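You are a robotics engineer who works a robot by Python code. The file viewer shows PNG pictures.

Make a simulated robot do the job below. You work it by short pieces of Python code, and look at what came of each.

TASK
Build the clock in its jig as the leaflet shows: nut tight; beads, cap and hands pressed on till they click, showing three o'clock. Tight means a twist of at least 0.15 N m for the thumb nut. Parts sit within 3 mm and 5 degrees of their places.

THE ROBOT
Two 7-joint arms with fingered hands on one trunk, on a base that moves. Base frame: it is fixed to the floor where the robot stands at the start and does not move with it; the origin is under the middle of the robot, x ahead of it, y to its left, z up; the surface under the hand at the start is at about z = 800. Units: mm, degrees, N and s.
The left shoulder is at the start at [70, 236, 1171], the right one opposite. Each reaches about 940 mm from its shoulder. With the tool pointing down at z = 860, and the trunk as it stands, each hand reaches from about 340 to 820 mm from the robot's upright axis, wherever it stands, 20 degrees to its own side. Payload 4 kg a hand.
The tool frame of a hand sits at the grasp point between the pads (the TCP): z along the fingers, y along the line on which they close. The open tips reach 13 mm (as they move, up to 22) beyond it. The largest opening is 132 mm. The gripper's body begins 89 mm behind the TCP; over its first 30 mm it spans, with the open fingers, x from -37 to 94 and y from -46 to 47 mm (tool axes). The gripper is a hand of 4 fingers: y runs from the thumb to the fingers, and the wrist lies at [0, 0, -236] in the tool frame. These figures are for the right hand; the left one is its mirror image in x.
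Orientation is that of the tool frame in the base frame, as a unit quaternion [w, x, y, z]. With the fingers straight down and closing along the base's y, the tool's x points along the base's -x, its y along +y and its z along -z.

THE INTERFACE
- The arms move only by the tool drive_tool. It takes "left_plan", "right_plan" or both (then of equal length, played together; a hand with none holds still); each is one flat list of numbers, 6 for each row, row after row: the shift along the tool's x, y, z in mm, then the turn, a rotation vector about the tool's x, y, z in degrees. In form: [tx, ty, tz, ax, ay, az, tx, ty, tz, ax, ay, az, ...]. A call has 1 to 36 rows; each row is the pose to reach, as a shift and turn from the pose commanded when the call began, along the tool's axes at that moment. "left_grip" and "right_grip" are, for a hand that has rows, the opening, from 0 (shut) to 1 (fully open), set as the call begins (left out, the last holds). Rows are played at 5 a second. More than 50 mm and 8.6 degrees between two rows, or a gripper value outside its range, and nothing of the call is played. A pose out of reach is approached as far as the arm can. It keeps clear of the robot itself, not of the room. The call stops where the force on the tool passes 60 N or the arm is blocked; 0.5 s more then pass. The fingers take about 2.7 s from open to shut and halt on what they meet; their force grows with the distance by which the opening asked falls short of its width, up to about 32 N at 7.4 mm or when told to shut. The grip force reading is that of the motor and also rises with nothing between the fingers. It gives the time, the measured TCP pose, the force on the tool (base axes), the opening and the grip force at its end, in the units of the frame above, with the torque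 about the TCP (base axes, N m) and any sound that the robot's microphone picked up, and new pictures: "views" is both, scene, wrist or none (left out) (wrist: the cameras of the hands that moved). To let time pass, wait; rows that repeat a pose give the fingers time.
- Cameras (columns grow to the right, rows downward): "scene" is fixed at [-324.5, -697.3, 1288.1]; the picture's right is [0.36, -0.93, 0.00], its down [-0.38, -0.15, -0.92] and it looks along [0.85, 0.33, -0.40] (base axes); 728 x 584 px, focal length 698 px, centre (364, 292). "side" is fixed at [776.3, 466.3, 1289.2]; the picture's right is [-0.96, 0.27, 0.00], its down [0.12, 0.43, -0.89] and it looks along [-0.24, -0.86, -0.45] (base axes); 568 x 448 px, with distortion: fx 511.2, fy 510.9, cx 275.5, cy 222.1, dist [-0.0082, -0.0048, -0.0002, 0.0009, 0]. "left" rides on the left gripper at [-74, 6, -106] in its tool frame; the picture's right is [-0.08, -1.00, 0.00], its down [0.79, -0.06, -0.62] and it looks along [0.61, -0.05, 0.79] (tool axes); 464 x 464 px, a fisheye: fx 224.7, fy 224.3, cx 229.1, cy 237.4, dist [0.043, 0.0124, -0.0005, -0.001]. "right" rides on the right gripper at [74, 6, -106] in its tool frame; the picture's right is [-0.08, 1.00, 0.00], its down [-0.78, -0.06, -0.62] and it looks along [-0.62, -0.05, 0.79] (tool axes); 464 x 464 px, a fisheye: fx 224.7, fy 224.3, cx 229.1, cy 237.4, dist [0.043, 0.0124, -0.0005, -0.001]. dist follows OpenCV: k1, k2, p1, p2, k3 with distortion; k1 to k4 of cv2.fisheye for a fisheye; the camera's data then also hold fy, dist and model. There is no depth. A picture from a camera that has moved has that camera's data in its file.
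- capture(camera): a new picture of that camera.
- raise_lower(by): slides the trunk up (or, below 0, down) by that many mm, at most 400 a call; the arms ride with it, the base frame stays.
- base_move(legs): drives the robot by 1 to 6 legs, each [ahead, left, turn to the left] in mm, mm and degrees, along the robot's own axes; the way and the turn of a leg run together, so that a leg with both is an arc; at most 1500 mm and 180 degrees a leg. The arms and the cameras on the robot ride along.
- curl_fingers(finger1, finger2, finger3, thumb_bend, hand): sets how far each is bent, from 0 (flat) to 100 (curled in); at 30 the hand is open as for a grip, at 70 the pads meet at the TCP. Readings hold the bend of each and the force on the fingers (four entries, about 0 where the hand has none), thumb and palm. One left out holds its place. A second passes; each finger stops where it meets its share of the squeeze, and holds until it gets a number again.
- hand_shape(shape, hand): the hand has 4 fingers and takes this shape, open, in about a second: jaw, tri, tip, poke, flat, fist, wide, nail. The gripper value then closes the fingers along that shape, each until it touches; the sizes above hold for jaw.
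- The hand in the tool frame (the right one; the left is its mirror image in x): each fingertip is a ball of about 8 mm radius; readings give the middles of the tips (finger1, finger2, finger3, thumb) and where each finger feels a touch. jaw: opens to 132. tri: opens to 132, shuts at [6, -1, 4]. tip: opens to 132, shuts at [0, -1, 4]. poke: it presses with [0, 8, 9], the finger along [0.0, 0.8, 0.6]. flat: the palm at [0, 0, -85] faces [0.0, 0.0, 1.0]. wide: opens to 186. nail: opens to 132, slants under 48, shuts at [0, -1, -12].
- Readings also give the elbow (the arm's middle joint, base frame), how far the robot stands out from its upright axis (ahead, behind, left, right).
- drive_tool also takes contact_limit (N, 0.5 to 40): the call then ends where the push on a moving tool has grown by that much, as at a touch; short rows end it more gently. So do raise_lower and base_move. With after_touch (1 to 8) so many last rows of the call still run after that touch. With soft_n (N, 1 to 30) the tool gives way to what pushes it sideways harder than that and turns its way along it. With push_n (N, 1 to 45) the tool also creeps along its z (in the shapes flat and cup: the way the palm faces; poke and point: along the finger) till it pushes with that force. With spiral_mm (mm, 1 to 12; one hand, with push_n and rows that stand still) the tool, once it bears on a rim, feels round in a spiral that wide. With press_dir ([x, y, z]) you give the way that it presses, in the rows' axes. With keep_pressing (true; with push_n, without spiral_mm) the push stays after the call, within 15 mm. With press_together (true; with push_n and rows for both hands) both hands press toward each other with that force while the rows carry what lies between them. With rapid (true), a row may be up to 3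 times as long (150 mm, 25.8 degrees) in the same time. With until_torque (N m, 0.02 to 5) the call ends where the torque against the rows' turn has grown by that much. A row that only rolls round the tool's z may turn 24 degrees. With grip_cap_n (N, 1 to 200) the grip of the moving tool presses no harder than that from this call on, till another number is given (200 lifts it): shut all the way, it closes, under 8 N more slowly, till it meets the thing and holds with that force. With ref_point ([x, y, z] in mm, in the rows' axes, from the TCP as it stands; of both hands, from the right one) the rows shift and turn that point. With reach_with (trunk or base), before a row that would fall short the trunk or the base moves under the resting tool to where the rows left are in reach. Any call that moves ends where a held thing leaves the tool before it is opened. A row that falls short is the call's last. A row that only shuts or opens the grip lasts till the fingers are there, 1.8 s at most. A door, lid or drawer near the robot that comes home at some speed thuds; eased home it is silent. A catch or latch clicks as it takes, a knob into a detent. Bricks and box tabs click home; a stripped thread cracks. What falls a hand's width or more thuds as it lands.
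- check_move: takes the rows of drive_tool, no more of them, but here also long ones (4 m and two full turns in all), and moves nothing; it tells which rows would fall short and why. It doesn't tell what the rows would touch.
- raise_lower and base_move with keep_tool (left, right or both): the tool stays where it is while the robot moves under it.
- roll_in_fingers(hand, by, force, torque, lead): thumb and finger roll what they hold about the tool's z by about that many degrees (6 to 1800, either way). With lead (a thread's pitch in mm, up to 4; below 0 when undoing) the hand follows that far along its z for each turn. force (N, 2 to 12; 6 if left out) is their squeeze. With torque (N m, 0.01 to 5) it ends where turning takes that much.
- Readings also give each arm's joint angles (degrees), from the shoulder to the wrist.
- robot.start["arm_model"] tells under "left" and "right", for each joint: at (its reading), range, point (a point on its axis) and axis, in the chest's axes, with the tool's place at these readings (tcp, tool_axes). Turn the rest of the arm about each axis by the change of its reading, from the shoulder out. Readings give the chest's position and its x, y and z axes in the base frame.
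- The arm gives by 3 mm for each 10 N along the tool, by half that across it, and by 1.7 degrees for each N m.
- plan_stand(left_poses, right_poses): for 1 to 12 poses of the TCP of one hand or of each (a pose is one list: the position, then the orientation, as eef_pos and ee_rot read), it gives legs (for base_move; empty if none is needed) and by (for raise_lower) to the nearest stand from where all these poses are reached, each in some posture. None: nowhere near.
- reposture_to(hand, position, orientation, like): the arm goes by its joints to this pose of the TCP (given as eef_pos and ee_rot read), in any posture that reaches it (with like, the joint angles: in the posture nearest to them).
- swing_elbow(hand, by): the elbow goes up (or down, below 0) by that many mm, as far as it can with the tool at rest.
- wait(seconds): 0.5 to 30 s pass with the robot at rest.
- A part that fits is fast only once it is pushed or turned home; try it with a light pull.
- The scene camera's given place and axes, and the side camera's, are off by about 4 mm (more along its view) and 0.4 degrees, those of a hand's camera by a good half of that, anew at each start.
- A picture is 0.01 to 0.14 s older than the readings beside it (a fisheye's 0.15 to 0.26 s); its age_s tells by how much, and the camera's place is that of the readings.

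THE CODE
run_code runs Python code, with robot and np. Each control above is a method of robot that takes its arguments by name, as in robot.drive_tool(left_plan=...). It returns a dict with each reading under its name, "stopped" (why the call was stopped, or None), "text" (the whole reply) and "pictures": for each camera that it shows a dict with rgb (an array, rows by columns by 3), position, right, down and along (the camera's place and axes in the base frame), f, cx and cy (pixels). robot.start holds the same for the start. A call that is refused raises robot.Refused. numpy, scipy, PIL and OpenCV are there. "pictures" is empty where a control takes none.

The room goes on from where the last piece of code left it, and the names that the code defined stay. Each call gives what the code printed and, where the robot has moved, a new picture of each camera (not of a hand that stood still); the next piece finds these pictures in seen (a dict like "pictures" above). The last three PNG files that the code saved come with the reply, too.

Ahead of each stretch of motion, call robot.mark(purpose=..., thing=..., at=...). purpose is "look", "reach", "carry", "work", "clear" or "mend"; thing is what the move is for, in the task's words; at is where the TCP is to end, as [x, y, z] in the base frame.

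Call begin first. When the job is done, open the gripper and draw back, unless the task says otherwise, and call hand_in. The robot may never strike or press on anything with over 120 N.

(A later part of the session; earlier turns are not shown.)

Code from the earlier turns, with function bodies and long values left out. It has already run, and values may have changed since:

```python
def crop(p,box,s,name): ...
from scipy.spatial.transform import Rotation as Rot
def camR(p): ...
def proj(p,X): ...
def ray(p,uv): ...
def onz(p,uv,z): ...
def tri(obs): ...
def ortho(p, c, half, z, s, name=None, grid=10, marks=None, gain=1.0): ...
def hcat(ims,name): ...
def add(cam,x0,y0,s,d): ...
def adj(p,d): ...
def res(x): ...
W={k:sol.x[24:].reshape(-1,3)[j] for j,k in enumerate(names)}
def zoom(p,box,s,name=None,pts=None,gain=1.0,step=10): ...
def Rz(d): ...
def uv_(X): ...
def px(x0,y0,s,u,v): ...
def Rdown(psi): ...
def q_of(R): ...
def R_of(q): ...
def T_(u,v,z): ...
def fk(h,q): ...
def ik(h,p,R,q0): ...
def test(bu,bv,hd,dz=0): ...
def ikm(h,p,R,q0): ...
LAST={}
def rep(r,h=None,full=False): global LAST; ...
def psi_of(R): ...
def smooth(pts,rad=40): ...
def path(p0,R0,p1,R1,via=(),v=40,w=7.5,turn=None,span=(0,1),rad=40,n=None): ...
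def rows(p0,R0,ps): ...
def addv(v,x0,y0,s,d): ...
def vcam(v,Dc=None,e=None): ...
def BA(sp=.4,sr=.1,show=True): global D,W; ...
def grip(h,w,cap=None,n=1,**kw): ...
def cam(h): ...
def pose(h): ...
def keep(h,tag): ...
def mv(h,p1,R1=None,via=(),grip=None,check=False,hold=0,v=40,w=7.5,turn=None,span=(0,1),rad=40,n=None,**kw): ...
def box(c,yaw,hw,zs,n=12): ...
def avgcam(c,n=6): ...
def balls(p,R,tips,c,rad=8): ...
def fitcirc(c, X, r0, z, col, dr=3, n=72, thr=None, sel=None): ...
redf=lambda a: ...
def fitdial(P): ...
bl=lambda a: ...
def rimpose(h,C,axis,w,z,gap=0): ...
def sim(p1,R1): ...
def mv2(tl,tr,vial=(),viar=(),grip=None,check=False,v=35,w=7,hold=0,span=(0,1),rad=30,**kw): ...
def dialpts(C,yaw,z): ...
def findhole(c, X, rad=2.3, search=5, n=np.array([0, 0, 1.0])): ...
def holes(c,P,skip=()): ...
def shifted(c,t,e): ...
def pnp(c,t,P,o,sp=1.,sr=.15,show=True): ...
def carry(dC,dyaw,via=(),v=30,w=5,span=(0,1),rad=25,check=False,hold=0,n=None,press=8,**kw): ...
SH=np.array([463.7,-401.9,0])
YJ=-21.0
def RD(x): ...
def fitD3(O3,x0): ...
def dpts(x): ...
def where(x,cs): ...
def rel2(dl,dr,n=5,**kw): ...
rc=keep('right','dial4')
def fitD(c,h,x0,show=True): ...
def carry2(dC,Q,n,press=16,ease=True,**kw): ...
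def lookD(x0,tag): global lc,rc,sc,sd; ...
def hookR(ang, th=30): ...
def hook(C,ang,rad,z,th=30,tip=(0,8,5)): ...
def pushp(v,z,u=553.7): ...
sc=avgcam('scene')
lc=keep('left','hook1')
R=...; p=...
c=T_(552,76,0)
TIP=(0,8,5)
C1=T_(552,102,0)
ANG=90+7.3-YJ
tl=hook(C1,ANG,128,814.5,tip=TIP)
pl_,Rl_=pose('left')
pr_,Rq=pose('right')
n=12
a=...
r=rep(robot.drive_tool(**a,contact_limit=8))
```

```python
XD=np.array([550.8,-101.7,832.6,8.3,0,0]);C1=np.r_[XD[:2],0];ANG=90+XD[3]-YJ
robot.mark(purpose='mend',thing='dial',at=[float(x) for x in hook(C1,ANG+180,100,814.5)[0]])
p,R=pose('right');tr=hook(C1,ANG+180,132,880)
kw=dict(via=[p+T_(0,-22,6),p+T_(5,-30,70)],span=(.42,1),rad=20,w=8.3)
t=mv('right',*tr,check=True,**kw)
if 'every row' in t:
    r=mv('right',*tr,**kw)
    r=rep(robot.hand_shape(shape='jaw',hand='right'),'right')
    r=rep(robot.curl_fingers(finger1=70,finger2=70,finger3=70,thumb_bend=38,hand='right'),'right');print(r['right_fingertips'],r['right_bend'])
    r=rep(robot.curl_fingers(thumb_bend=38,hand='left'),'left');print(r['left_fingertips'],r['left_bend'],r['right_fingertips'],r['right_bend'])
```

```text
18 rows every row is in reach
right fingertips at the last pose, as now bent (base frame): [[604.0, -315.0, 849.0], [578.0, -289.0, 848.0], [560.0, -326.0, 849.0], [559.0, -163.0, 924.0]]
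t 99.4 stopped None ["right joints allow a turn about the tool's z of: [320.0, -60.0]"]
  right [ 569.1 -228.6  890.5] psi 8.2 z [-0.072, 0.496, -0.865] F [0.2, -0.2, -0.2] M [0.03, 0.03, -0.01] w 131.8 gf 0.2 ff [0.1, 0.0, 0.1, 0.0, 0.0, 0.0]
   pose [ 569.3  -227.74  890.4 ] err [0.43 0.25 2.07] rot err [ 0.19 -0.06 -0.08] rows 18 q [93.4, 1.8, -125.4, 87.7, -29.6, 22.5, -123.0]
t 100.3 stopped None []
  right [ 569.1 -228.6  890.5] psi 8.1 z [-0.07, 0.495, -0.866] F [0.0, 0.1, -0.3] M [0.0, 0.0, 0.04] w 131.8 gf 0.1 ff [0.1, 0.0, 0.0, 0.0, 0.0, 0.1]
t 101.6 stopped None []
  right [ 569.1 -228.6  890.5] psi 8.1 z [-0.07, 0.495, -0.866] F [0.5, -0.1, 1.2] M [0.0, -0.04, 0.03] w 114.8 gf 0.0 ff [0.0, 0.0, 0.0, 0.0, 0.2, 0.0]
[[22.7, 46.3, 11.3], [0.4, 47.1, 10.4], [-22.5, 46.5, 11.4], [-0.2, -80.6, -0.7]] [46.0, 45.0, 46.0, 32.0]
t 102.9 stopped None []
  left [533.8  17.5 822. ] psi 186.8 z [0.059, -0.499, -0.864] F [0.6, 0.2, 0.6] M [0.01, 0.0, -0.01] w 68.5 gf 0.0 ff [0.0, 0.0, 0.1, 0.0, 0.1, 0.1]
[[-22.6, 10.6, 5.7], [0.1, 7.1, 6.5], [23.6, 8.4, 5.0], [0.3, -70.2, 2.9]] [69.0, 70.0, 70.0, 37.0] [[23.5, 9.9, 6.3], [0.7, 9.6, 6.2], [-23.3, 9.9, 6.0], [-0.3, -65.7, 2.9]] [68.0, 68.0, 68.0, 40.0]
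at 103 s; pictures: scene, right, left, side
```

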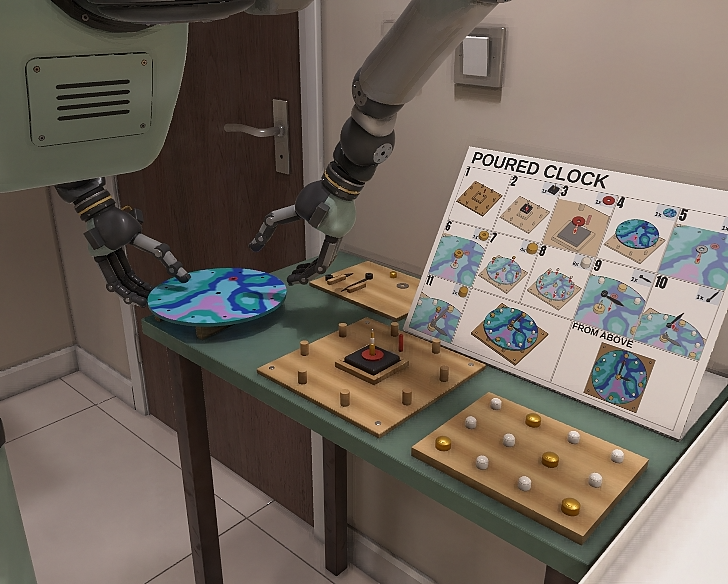

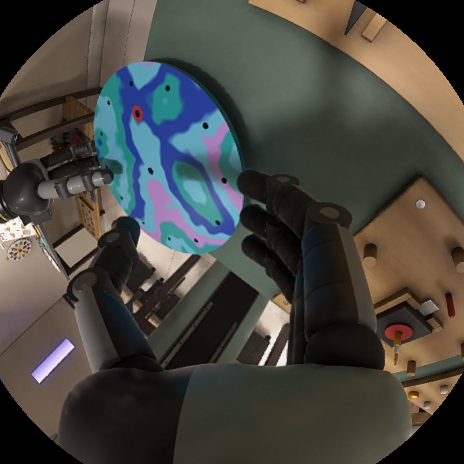

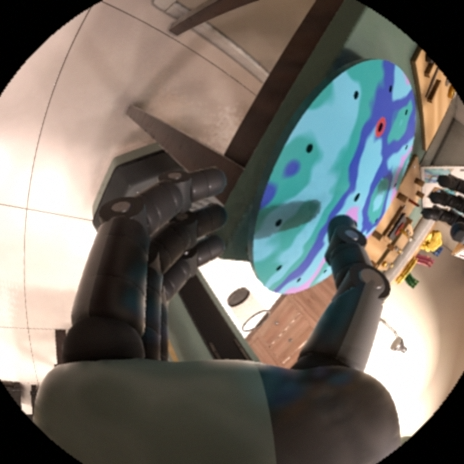

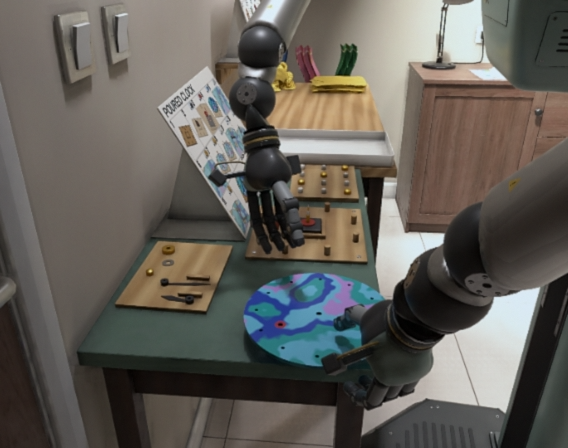

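```python
F=lookD(XD,'dial11')
TRUE=where(XD,(('left',lc),('right',rc)))
def goT(tg,vias,n,**kw):
    a={}
    for h in tg:
        p,R=TRUE[h];a[h+'_plan']=rows(p,R,path(p,R,*tg[h],via=vias.get(h,()),rad=8,n=n,span=(0,.6)))
    r=rep(robot.drive_tool(**a,**kw));print(r.get('left_touch'),r.get('right_touch'));return r
TRUE0=dict(TRUE)
r=goT({'left':hook(C1,ANG,122,815),'right':hook(C1,ANG+180,124,815.5)},{},5)
F=lookD(XD,'dial12');TRUE=where(XD,(('left',lc),('right',rc)))
zoom(sc,(90,220,360,370),5,'a.png',gain=1.4)
```

```text
dial by left [ 550.76 -103.82  832.02    8.38    0.04   -0.12] in tool [  -1.47 -110.94   51.76] yaw rel 181.61 9 res 0.29
  dial by right [ 549.95 -100.4   832.56    8.31    0.11    0.26] in tool [ -1.69 -82.36 114.71] yaw rel 0.35 14 res 0.25
  dial by scene [ 549.84 -102.59  833.39    8.34    0.03    0.21]  13 res 0.20
  dial by side [ 551.53 -101.06  832.62    8.4     0.07   -0.18]  10 res 0.37
  pnp [ 0.14  2.1   0.52 -0.02  0.08 -0.05] {'h12': 0.1, 'h1': 0.1, 'h7': 0.1, 'h8': 0.3, 'h9': 0.1, 'h10': 0.1, 'h11': 0.1, 'dc': 0.1, 'dr': 0.1}
left [492.06 211.01 821.89] tips r,z rel. dial top [(130.0, -21.0), (124.8, -19.9), (129.2, -19.2), (59.7, 21.9)] [array([490.6 , 213.52, 812.71]), array([520.95, 155.89, 854.49])]
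  pnp [ 0.64 -1.13  0.17 -0.06 -0.18  0.01] {'h12': 0.1, 'h1': 0.0, 'h2': 0.0, 'h3': 0.3, 'h4': 0.1, 'h5': 0.1, 'h6': 0.2, 'h7': 0.2, 'h8': 0.2, 'h9': 0.3, 'h10': 0.2, 'h11': 0.1, 'dc': 0.1, 'dr': 0.1}
right [614.22  -7.69 890.67] tips r,z rel. dial top [(136.3, 47.7), (133.8, 47.9), (135.9, 47.8), (70.3, 88.4)] [array([617.4 , -11.88, 880.5 ]), array([585.48,  43.08, 921.02])]
t 104.4 stopped None ["left joints allow a turn about the tool's z of: [30.0, -310.0]", "right joints allow a turn about the tool's z of: [340.0, -60.0]"]
  left [533.4  13.4 823.1] psi 188.1 z [0.073, -0.493, -0.867] F [0.1, 0.7, 0.1] M [-0.04, -0.03, 0.01] w 64.3 gf 0.1 ff [0.0, 0.0, 0.0, 0.1, 0.0, 0.0]
  right [ 565.3 -219.6  823.6] psi 8.1 z [-0.072, 0.495, -0.866] F [-1.1, 0.5, 0.3] M [0.01, 0.0, 0.0] w 62.4 gf 0.1 ff [0.1, 0.0, 0.0, 0.0, 0.0, 0.0]
None None
  dial by left [ 550.7  -102.44  832.93    8.37    0.01   -0.13] in tool [  -0.03 -106.48   50.31] yaw rel 180.20 9 res 0.13
  dial by right [ 551.23 -101.1   832.64    8.21    0.06    0.05] in tool [   0.72 -108.73   51.48] yaw rel 0.28 13 res 0.42
  dial by scene [ 549.68 -102.71  833.48    8.32    0.01    0.19]  12 res 0.19
  dial by side [ 551.45 -101.17  832.54    8.36    0.02   -0.15]  10 res 0.19
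  pnp [ 0.18  0.74 -0.34  0.    0.09 -0.04] {'h12': 0.1, 'h1': 0.1, 'h7': 0.1, 'h8': 0.2, 'h9': 0.1, 'h10': 0.1, 'h11': 0.1, 'dc': 0.0, 'dr': 0.1}
left [492.96 206.29 823.04] tips r,z rel. dial top [(125.8, -19.8), (120.3, -18.7), (124.4, -18.1), (59.5, 19.7)] [array([491.46, 208.79, 813.87]), array([521.34, 155.82, 852.34])]
  pnp [-0.27 -0.56  0.05 -0.04 -0.04  0.08] {'h12': 0.0, 'h1': 0.0, 'h2': 0.0, 'h3': 0.2, 'h4': 0.1, 'h5': 0.3, 'h6': 0.6, 'h8': 0.1, 'h9': 0.2, 'h10': 0.2, 'h11': 0.1, 'dc': 0.1, 'dr': 0.1}
right [608.17  -1.08 822.66] tips r,z rel. dial top [(125.5, -19.1), (124.1, -18.0), (126.3, -18.6), (61.6, 20.5)] [array([610.06,  -4.84, 814.56]), array([579.43,  49.66, 853.07])]
at 104 s; pictures: scene, right, left, side, a.png
```

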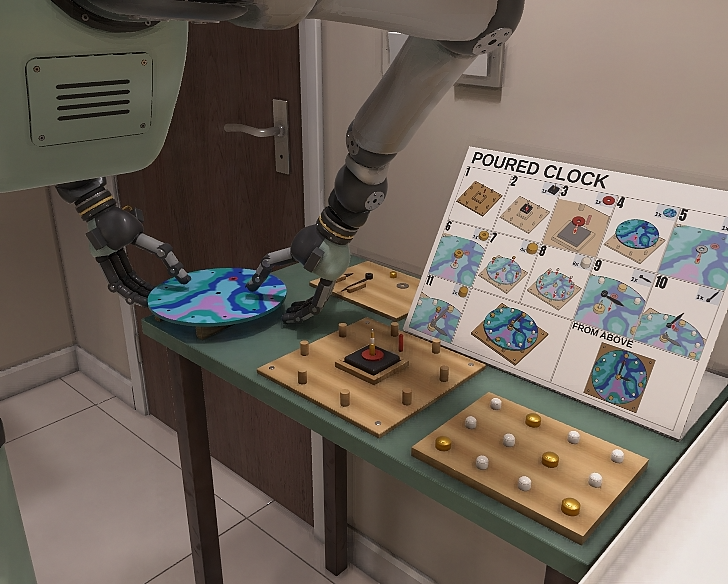

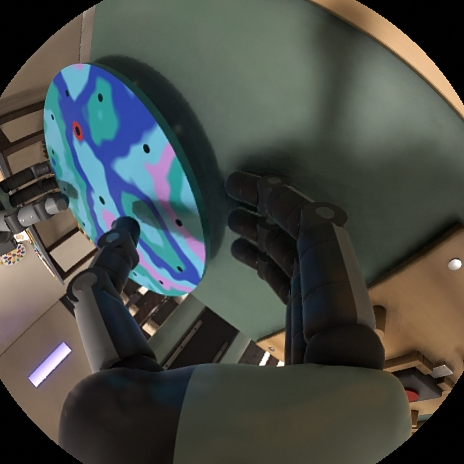

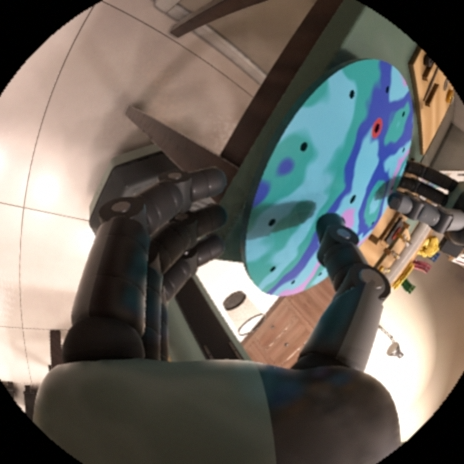

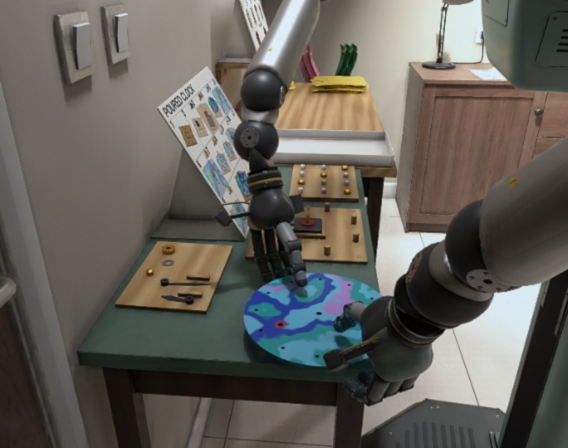

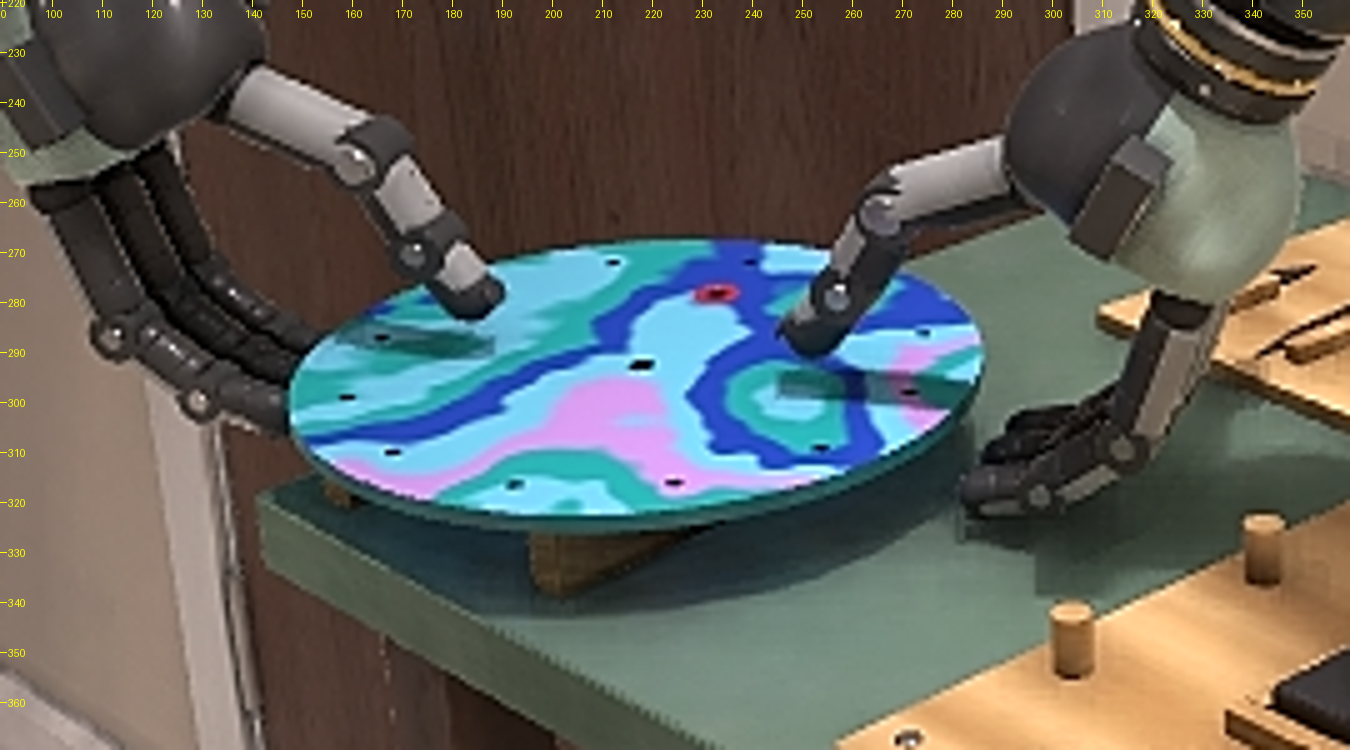

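```python
TG={'left':hook(C1,ANG,100,814.7),'right':hook(C1,ANG+180,100,814.7)}
r=goT(TG,{},5,contact_limit=4)
if not r['stopped']:
    CMD=dict(TG)
    def rigid(dC,dyaw,Cn,via=(),v=25,w=4,span=(0,1),rad=25,check=False,n=None,**kw):
        ps=path(np.zeros(3),np.eye(3),np.array(dC,float),Rz(dyaw),via,v,w,None,span,rad,n);a={};new={}
        for h in('left','right'):
            p,R=CMD[h];q=[(Cn+d+Q@(p-Cn),Q@R) for d,Q in ps];a[h+'_plan']=rows(p,R,q);new[h]=q[-1]
        if check:print(len(ps),robot.check_move(**a)['text']);return
        r=rep(robot.drive_tool(**a,**kw));CMD.update(new);print(r.get('left_touch'),r.get('right_touch'),r['left_joint angles'],r['right_joint angles']);return r
    robot.mark(purpose='carry',thing='dial',at=[float(x) for x in hook(SH,270,100,817)[0]])
    r=rigid([0,0,24],0,C1,v=5)
    F=lookD(XD+[0,0,20,0,0,0],'dial13')
    zoom(sc,(90,210,360,360),5,'a.png',gain=1.4)
```

```text
t 105.9 stopped None ["left joints allow a turn about the tool's z of: [30.0, -300.0]", "right joints allow a turn about the tool's z of: [340.0, -60.0]"]
  left [537.8  -6.5 824.3] psi 188.1 z [0.073, -0.493, -0.867] F [0.0, 0.6, 0.7] M [0.0, -0.01, -0.02] w 64.3 gf 0.0 ff [0.0, 0.0, 0.0, 0.0, 0.0, 0.0]
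  right [ 563.5 -194.7  824.1] psi 8.4 z [-0.073, 0.496, -0.865] F [-0.1, -0.3, -0.2] M [0.05, 0.0, 0.01] w 62.4 gf 0.0 ff [0.0, 0.0, 0.1, 0.0, 0.0, 0.1]
None None
t 107.8 stopped None ["left joints allow a turn about the tool's z of: [30.0, -300.0]", "right joints allow a turn about the tool's z of: [330.0, -60.0]"]
  left [538.5  -6.5 848.5] psi 188.1 z [0.073, -0.493, -0.867] F [0.4, -0.5, -0.9] M [-0.01, 0.05, -0.02] w 64.3 gf 0.7 ff [0.1, 0.8, 0.0, 0.0, 0.0, 0.0]
  right [ 563.5 -196.2  845.9] psi 8.4 z [-0.073, 0.496, -0.865] F [0.5, 0.5, -0.8] M [0.02, -0.02, -0.01] w 62.4 gf 0.6 ff [0.0, 1.0, 0.0, 0.1, 0.0, 0.0]
[None, [-0.4, 11.9, -7.3], None, None] [None, [-0.3, 12.3, -7.8], None, None] [68.0, 97.9, -122.2, 130.0, -17.7, -9.2, -134.7] [87.6, -3.4, -126.7, 82.3, -28.7, 20.0, -123.6]
  dial by left [ 550.6  -103.63  854.06    8.52    0.23    0.4 ] in tool [  0.91 -86.04  43.64] yaw rel 180.35 9 res 0.26
  dial by right [ 550.14 -100.97  852.61    8.46    0.44    0.78] in tool [ -0.05 -85.21  42.05] yaw rel 359.99 13 res 0.35
  dial by scene [ 550.52 -101.95  853.4     8.45    0.37    0.47]  12 res 0.39
  dial by side [ 551.03 -101.77  852.43    8.48    0.37    0.47]  10 res 0.11
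at 108 s; pictures: scene, right, left, side, a.png
```

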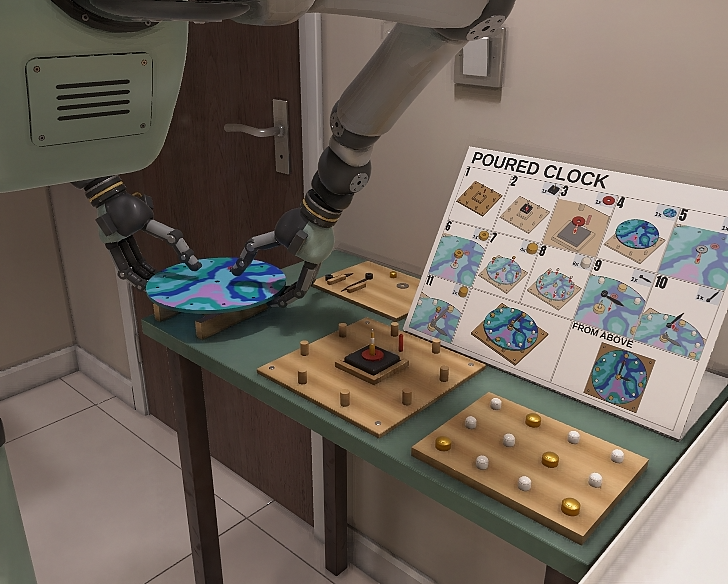

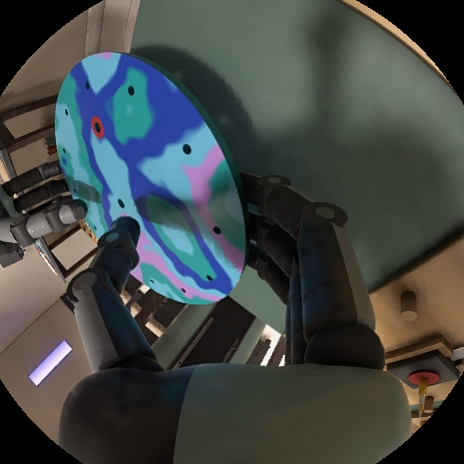

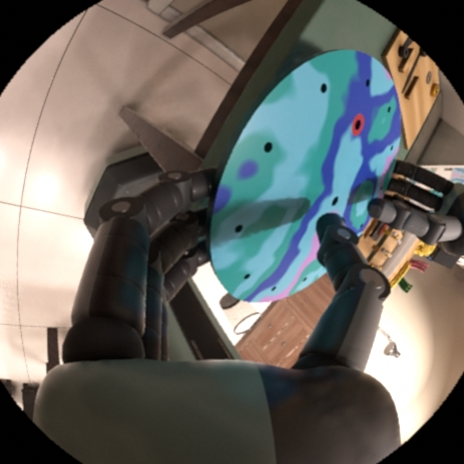

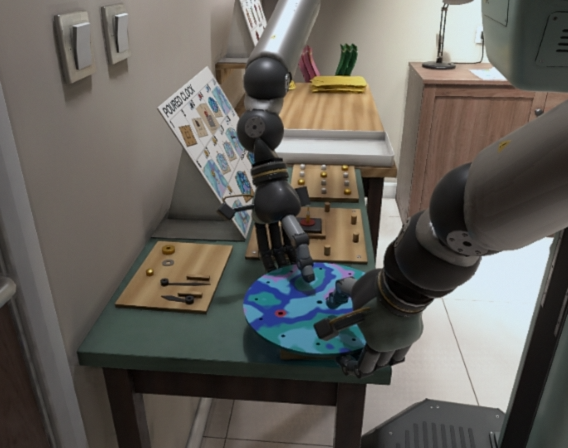

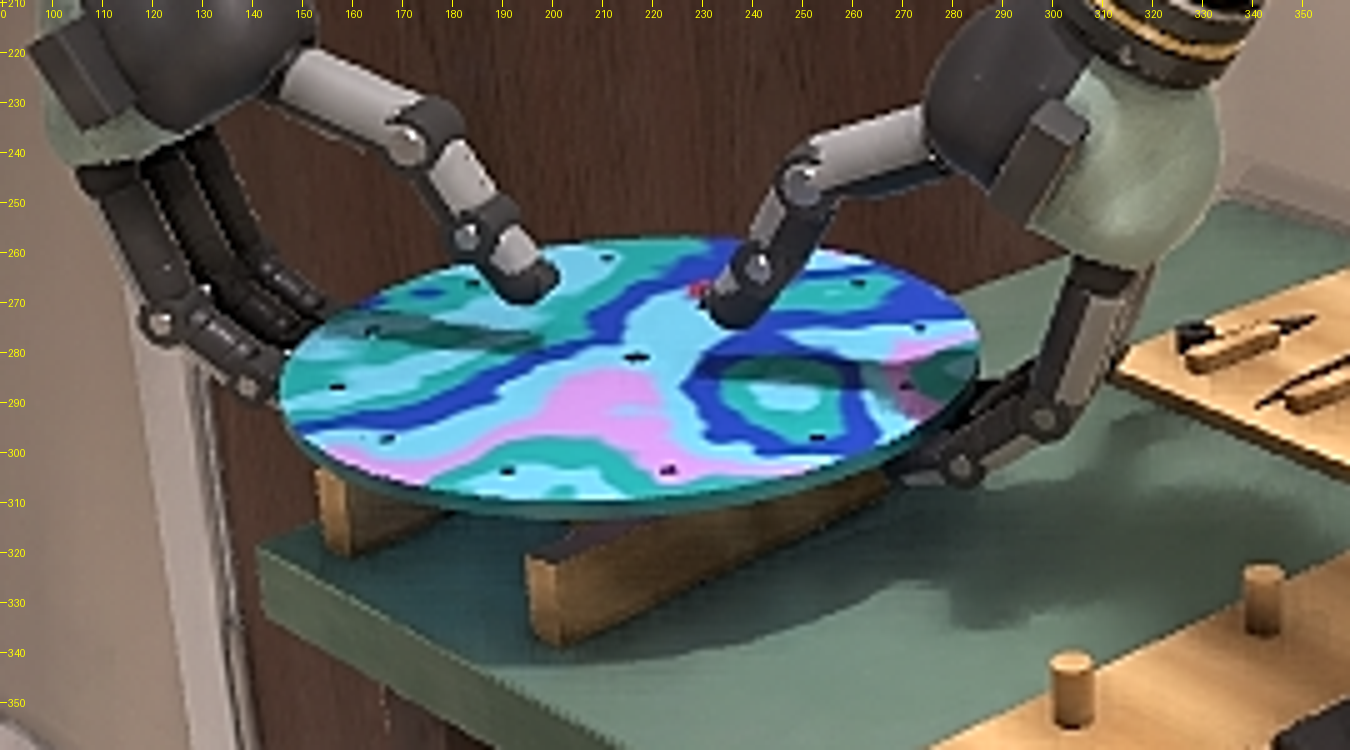

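```python
Cn=np.array([550.7,-101.9,0]);dC=SH-Cn;dy=YJ-8.47
rigid(dC+[0,0,25],dy,Cn,via=[np.array([0,0,47.])+dC*.03,dC+[0,0,47]],span=(.08,.92),check=True,v=14)
r=rigid(dC*.42+[0,0,47],dy*.42,Cn,via=[np.array([0,0,44.])+dC*.06],span=(.15,1),v=13,rad=30)
Cm=Cn+dC*.42
F=lookD([Cm[0],Cm[1],900,8.47+dy*.42,.3,.5],'dial14')
```

```text
28 every row is in reach
left fingertips at the last pose, as now bent (base frame): [[525.0, -315.0, 863.0], [502.0, -309.0, 863.0], [481.0, -301.0, 864.0], [480.0, -367.0, 902.0]]
right fingertips at the last pose, as now bent (base frame): [[450.0, -503.0, 864.0], [429.0, -494.0, 866.0], [407.0, -487.0, 865.0], [451.0, -436.0, 904.0]]
t 111.1 stopped None ["left joints allow a turn about the tool's z of: [50.0, -290.0]", "right joints allow a turn about the tool's z of: [310.0, -60.0]"]
  left [ 522.  -132.2  895.4] psi 176.2 z [-0.03, -0.501, -0.865] F [0.0, -0.5, -1.1] M [0.02, -0.02, 0.0] w 64.7 gf 0.4 ff [0.2, 0.0, 0.7, 0.0, 0.1, 0.0]
  right [ 508.6 -322.2  896. ] psi 356.2 z [0.032, 0.501, -0.865] F [0.2, -0.2, -1.1] M [0.03, 0.05, -0.01] w 61.5 gf 0.1 ff [0.6, 0.2, 0.0, 0.1, 0.1, 0.0]
[None, None, [23.2, 9.8, -4.5], None] [[22.7, 10.1, -6.9], None, None, None] [71.5, 80.7, -110.3, 136.7, -33.3, -17.4, -119.2] [94.1, 22.8, -125.0, 106.4, -31.4, 10.9, -121.4]
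  dial by left [ 515.34 -229.31  899.86   -3.62   -0.29    0.79] in tool [  1.78 -86.22  43.36] yaw rel 180.11 11 res 0.13
  dial by right [ 516.32 -228.44  900.12   -3.78   -0.3     0.98] in tool [  0.23 -84.6   42.77] yaw rel 0.03 13 res 0.25
  dial by scene [ 515.32 -228.94  900.36   -3.63   -0.27    0.92]  11 res 0.40
  dial by side only ['h10', 'h11']
at 111 s; pictures: scene, right, left, side
```

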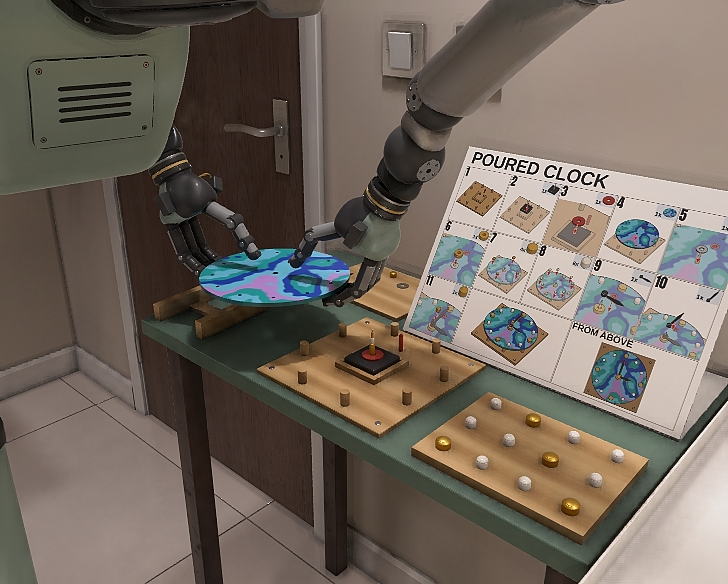

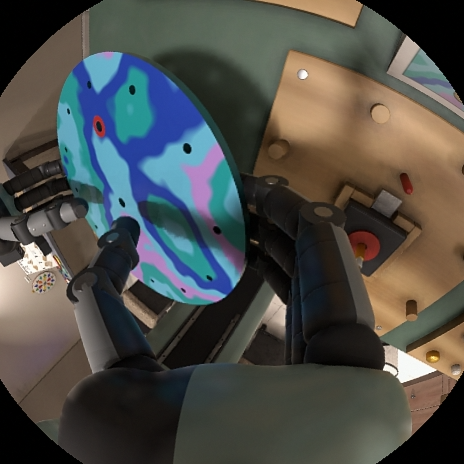

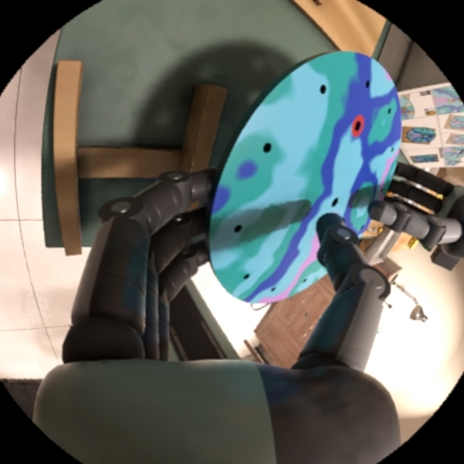

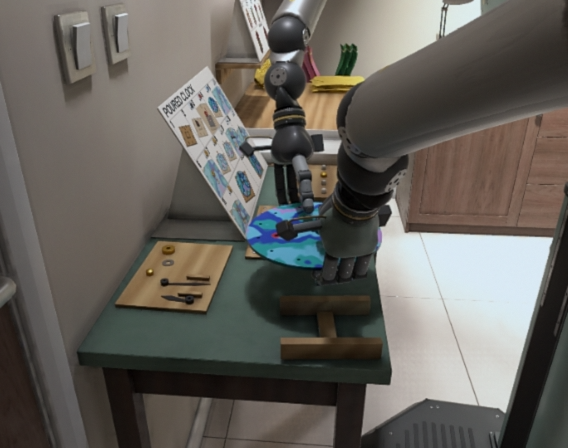

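```python
Cm=np.array([515.6,-228.9,0]);dC=SH-Cm;dy=YJ+3.68
r=rigid(dC+[0,0,-23],dy,Cm,via=[dC],span=(0,.85),v=14,rad=20)
F=lookD([SH[0],SH[1],877,YJ,0,.9],'dial15')
allp=np.array([W[k] for k in W if k[0] in 'pjsbkt'])
zoom(sc,(250,250,500,440),5,'a.png',gain=1.3,pts=np.array(list(dialpts(SH,YJ,877).values())))
zoom(rc,(0,0,464,380),3,'b.png',gain=1.3,pts=allp)
zoom(lc,(0,0,464,380),3,'c.png',gain=1.3,pts=allp)
```

```text
t 115.5 stopped None ["left joints allow a turn about the tool's z of: [70.0, -290.0]", "right joints allow a turn about the tool's z of: [310.0, -40.0]"]
  left [ 499.7 -312.4  870.9] psi 159.0 z [-0.18, -0.462, -0.868] F [0.0, 0.9, -1.2] M [-0.02, 0.01, -0.03] w 65.8 gf 0.0 ff [0.2, 0.1, 0.4, 0.1, 0.0, 0.0]
  right [ 428.7 -489.5  873.5] psi 338.6 z [0.181, 0.465, -0.867] F [-0.7, -0.3, 0.0] M [0.01, 0.01, 0.0] w 63.0 gf 0.2 ff [0.3, 0.4, 0.0, 0.0, 0.0, 0.0]
[None, None, [22.9, 8.5, -3.8], None] [[23.2, 11.6, -6.8], [-0.2, 14.3, -8.4], None, None] [73.3, 43.2, -106.3, 119.2, -40.4, -15.8, -110.9] [88.8, 55.7, -123.3, 114.2, -36.1, 6.2, -132.8]
  dial by left [ 463.18 -403.15  876.62  -20.86   -0.67    1.8 ] in tool [  1.28 -88.83  43.51] yaw rel 180.24 11 res 0.21
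  dial by right [ 462.96 -402.46  878.27  -21.04   -0.65    1.52] in tool [ -0.02 -82.96  43.28] yaw rel 0.35 13 res 0.36
  dial by scene [ 463.77 -403.33  876.36  -21.01   -0.62    2.03]  13 res 2.76
  dial by side only []
at 116 s; pictures: scene, right, left, side, a.png, b.png, c.png
```

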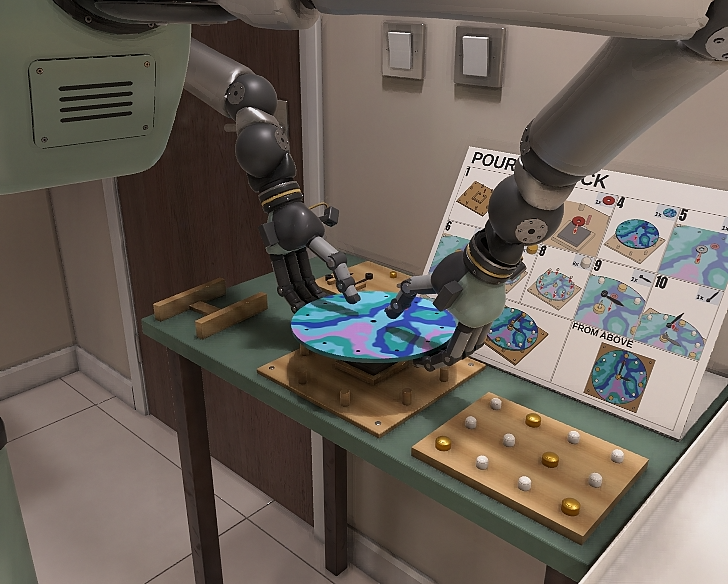

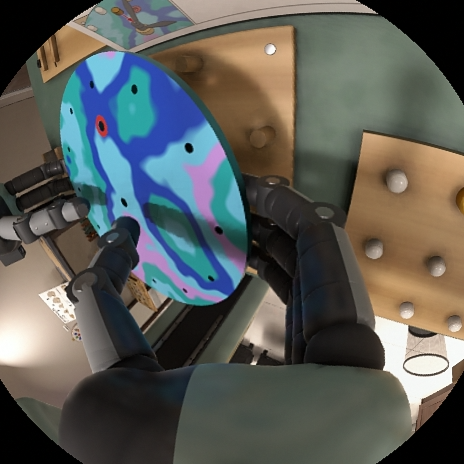

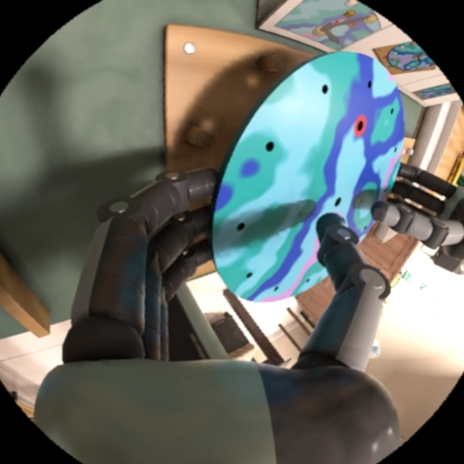

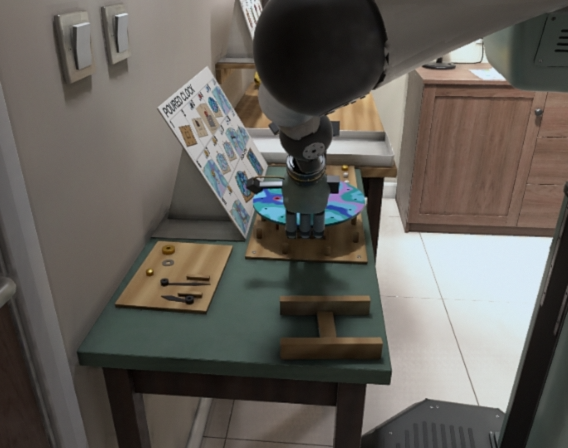

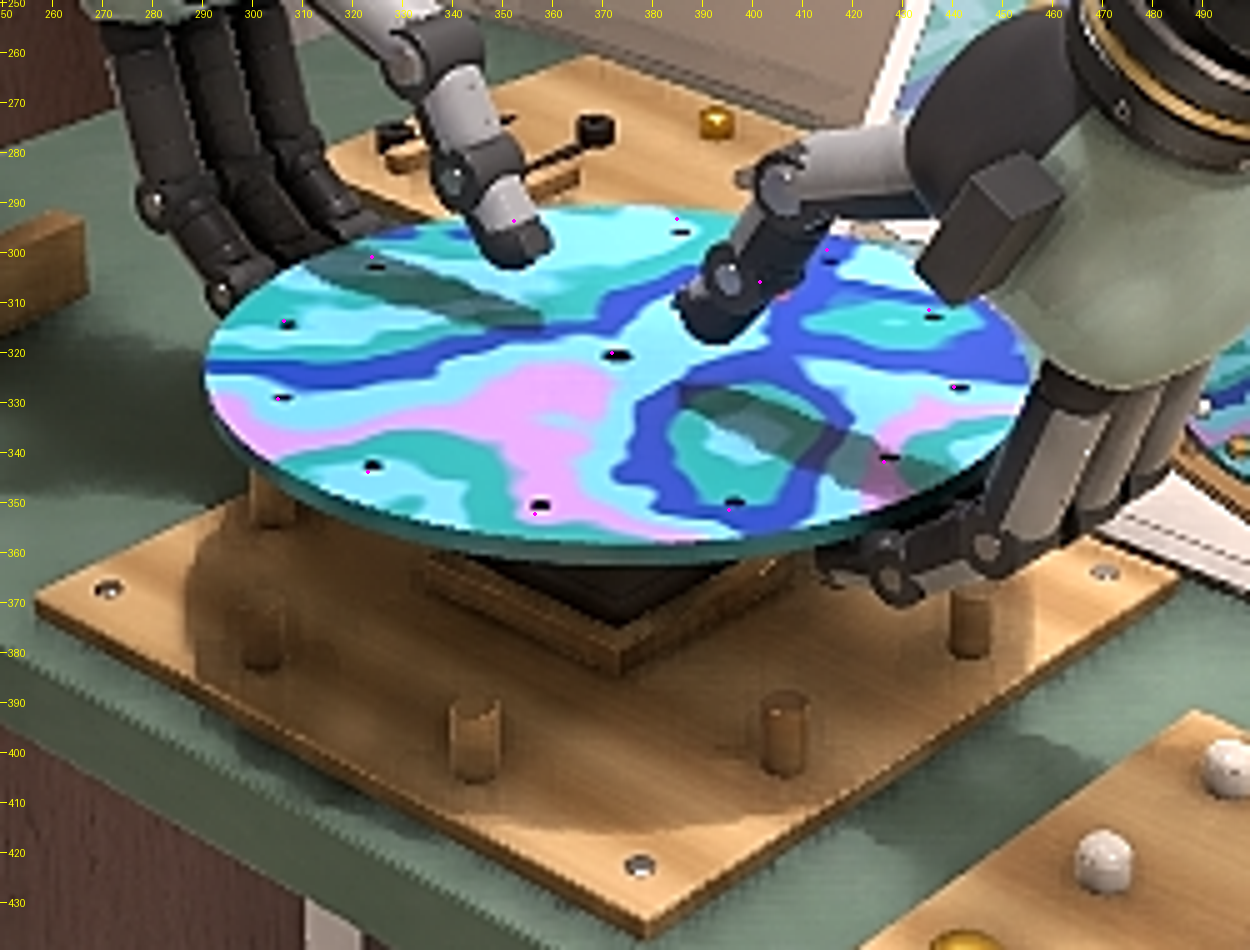

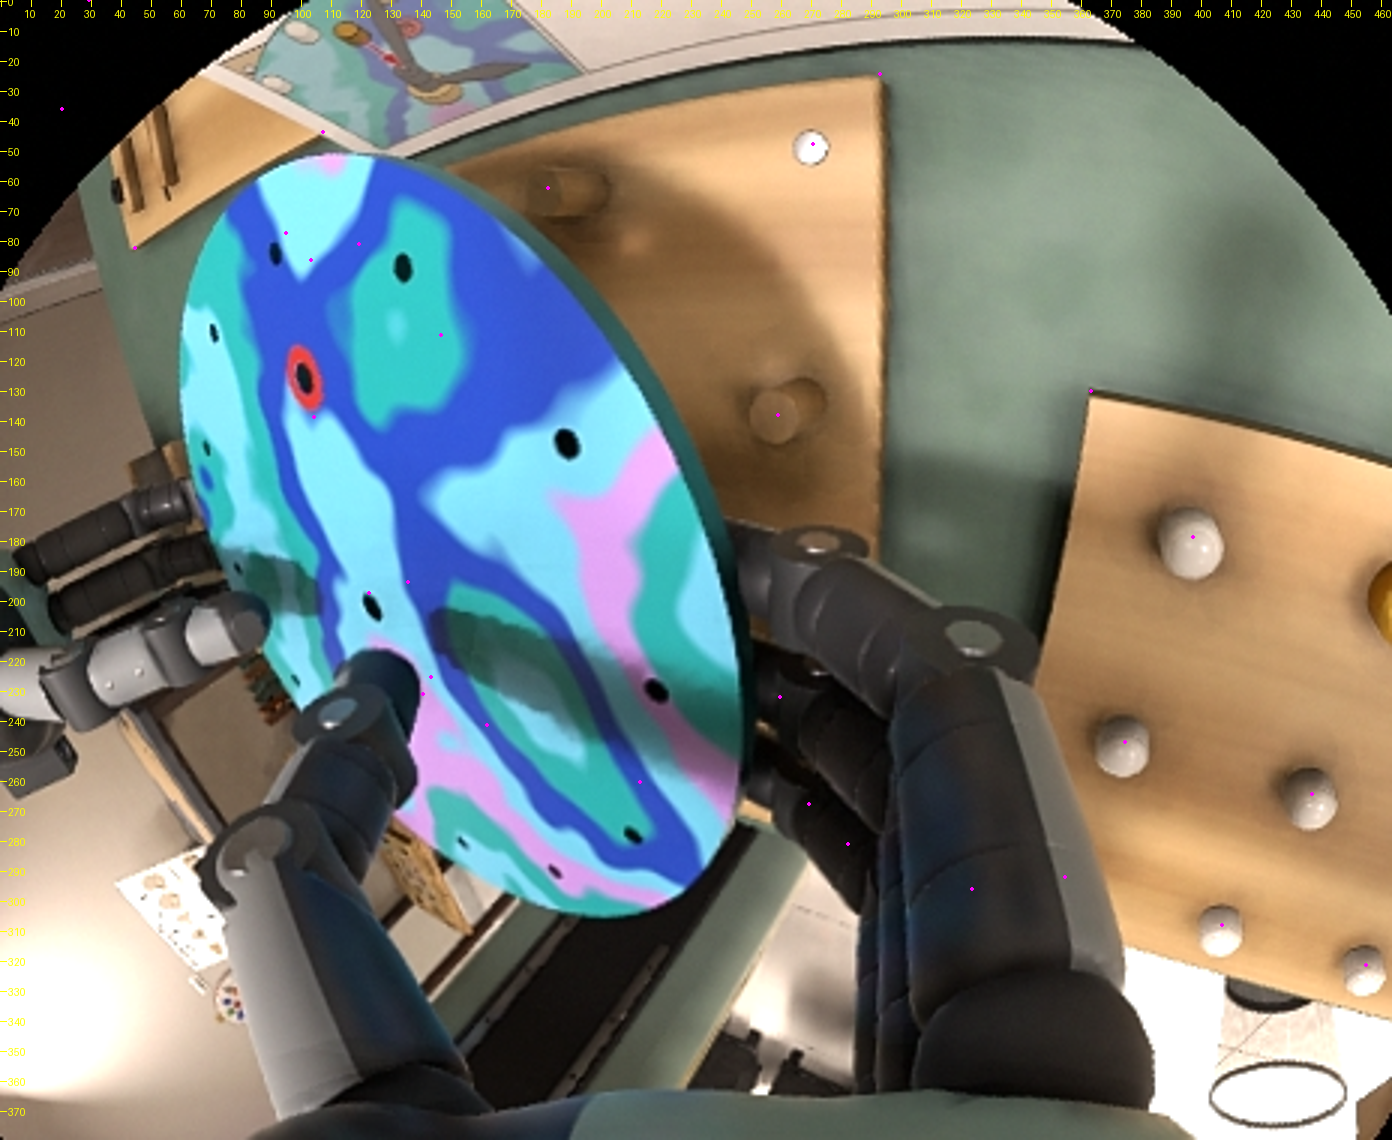

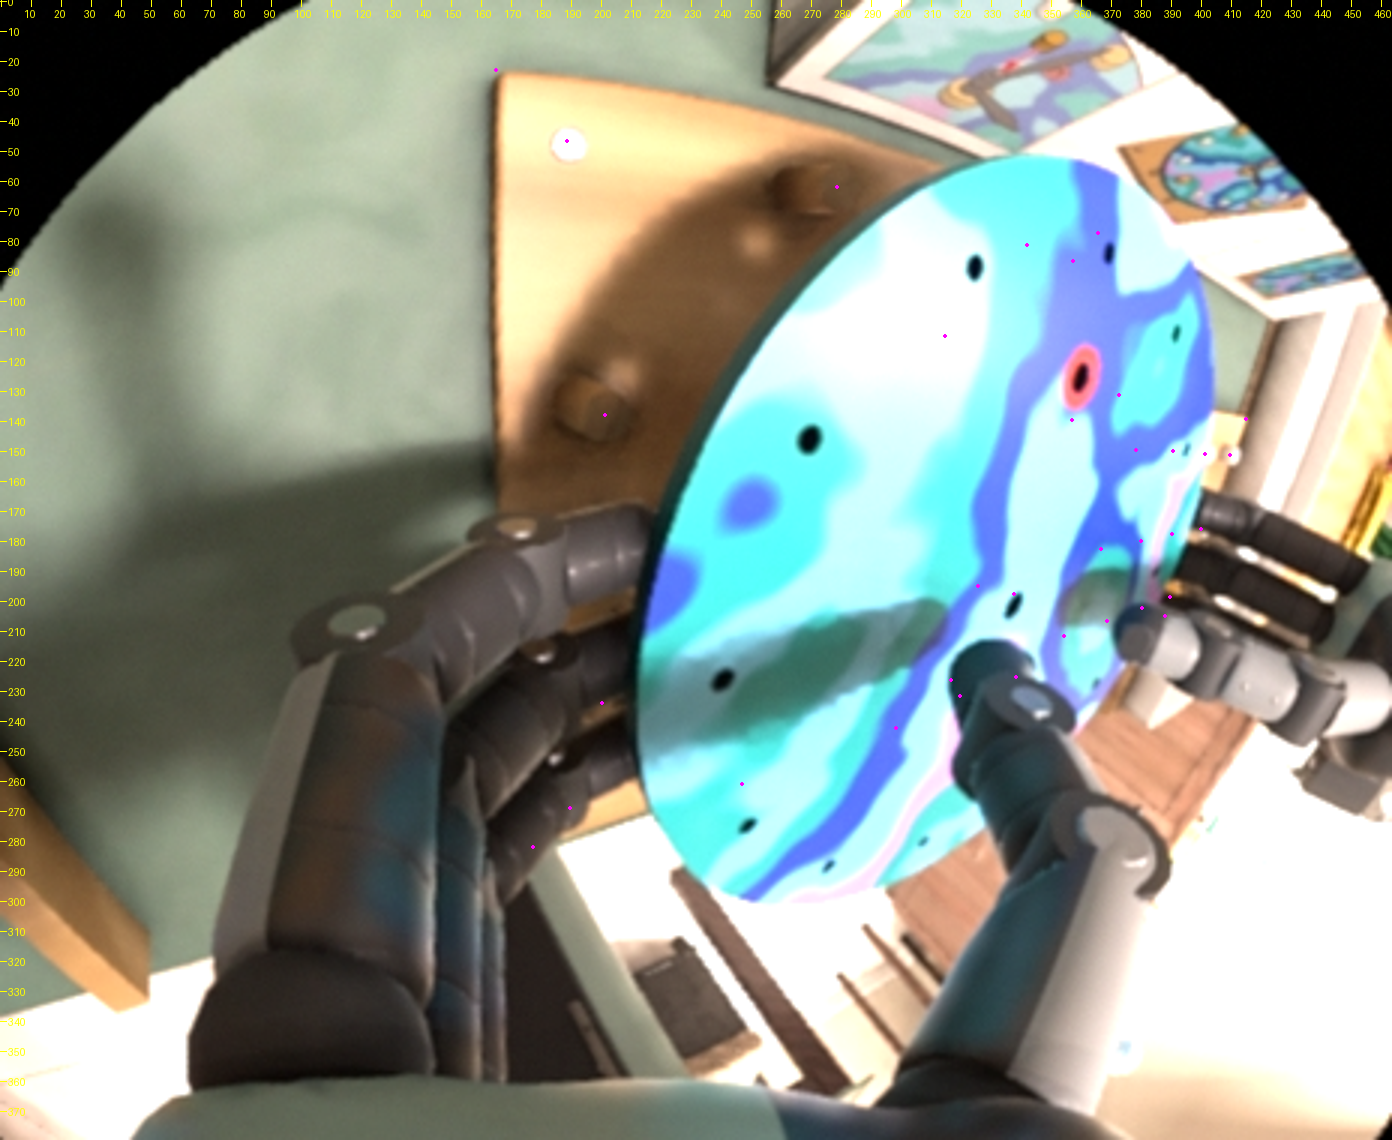

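```python
def rigid2(d,rv,Cn,n=6,via=(),sp=.4,**kw):
    ps=path(np.zeros(3),np.eye(3),np.array(d,float),np.eye(3),via,rad=1.5,n=n);a={};new={}
    for h in('left','right'):
        p,R=CMD[h];q=[]
        for i,(dd,_) in enumerate(ps):
            Q=Rot.from_rotvec(np.radians(rv)*min(1,(i+1)/(n*sp))).as_matrix();q.append((Cn+dd+Q@(p-Cn),Q@R))
        a[h+'_plan']=rows(p,R,q);new[h]=q[-1]
    r=rep(robot.drive_tool(**a,**kw));CMD.update(new);print(r.get('left_touch'),r.get('right_touch'));return r
r=rigid2([.3,.9,-18],[.65,-1.7,0],np.array([463.3,-403,872]),n=8,via=[np.array([.3,.9,-3])],contact_limit=2)
F=lookD([SH[0],SH[1],859,YJ,0,0],'dial16')
def cz(c,X,w,s,pts=None,gain=1.3):
    q=proj(c,X)[0];return zoom(c,(q[0]-w,q[1]-w,q[0]+w,q[1]+w),s,pts=pts,gain=gain,step=5)
X=SH+[0,0,860]
hcat([cz(lc,X,18,15,gain=1),cz(rc,X,18,15,gain=1.1),cz(sc,X,15,18,gain=1.1)],'a.png')
```

```text
t 116.7 stopped stopped in row 4 (right hand): the held thing left the tool; the commanded pose is now the measured one ["left joints allow a turn about the tool's z of: [70.0, -290.0]", "right joints allow a turn about the tool's z of: [310.0, -40.0]", 'stopped in row 4 (right hand): the held thing left the tool; the commanded pose is now the measured one']
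  left [ 499.4 -310.7  868.2] psi 158.7 z [-0.163, -0.462, -0.872] F [-0.5, -0.4, -0.8] M [-0.03, -0.01, 0.0] w 65.8 gf 0.2 ff [0.0, 0.2, 0.4, 0.1, 0.0, 0.0]
  right [ 430.1 -488.   867. ] psi 338.7 z [0.191, 0.474, -0.859] F [0.6, 0.4, -0.2] M [0.03, -0.01, 0.02] w 62.3 gf 0.7 ff [0.6, 0.0, 0.1, 0.1, 0.0, 0.0]
[None, [0.7, 10.2, -4.6], [23.2, 8.6, -4.3], None] [[22.9, 13.2, -8.0], None, None, None]
  dial by left only []
  dial by right only []
  dial by scene only []
  dial by side only []
at 117 s; pictures: scene, right, side, a.png
```

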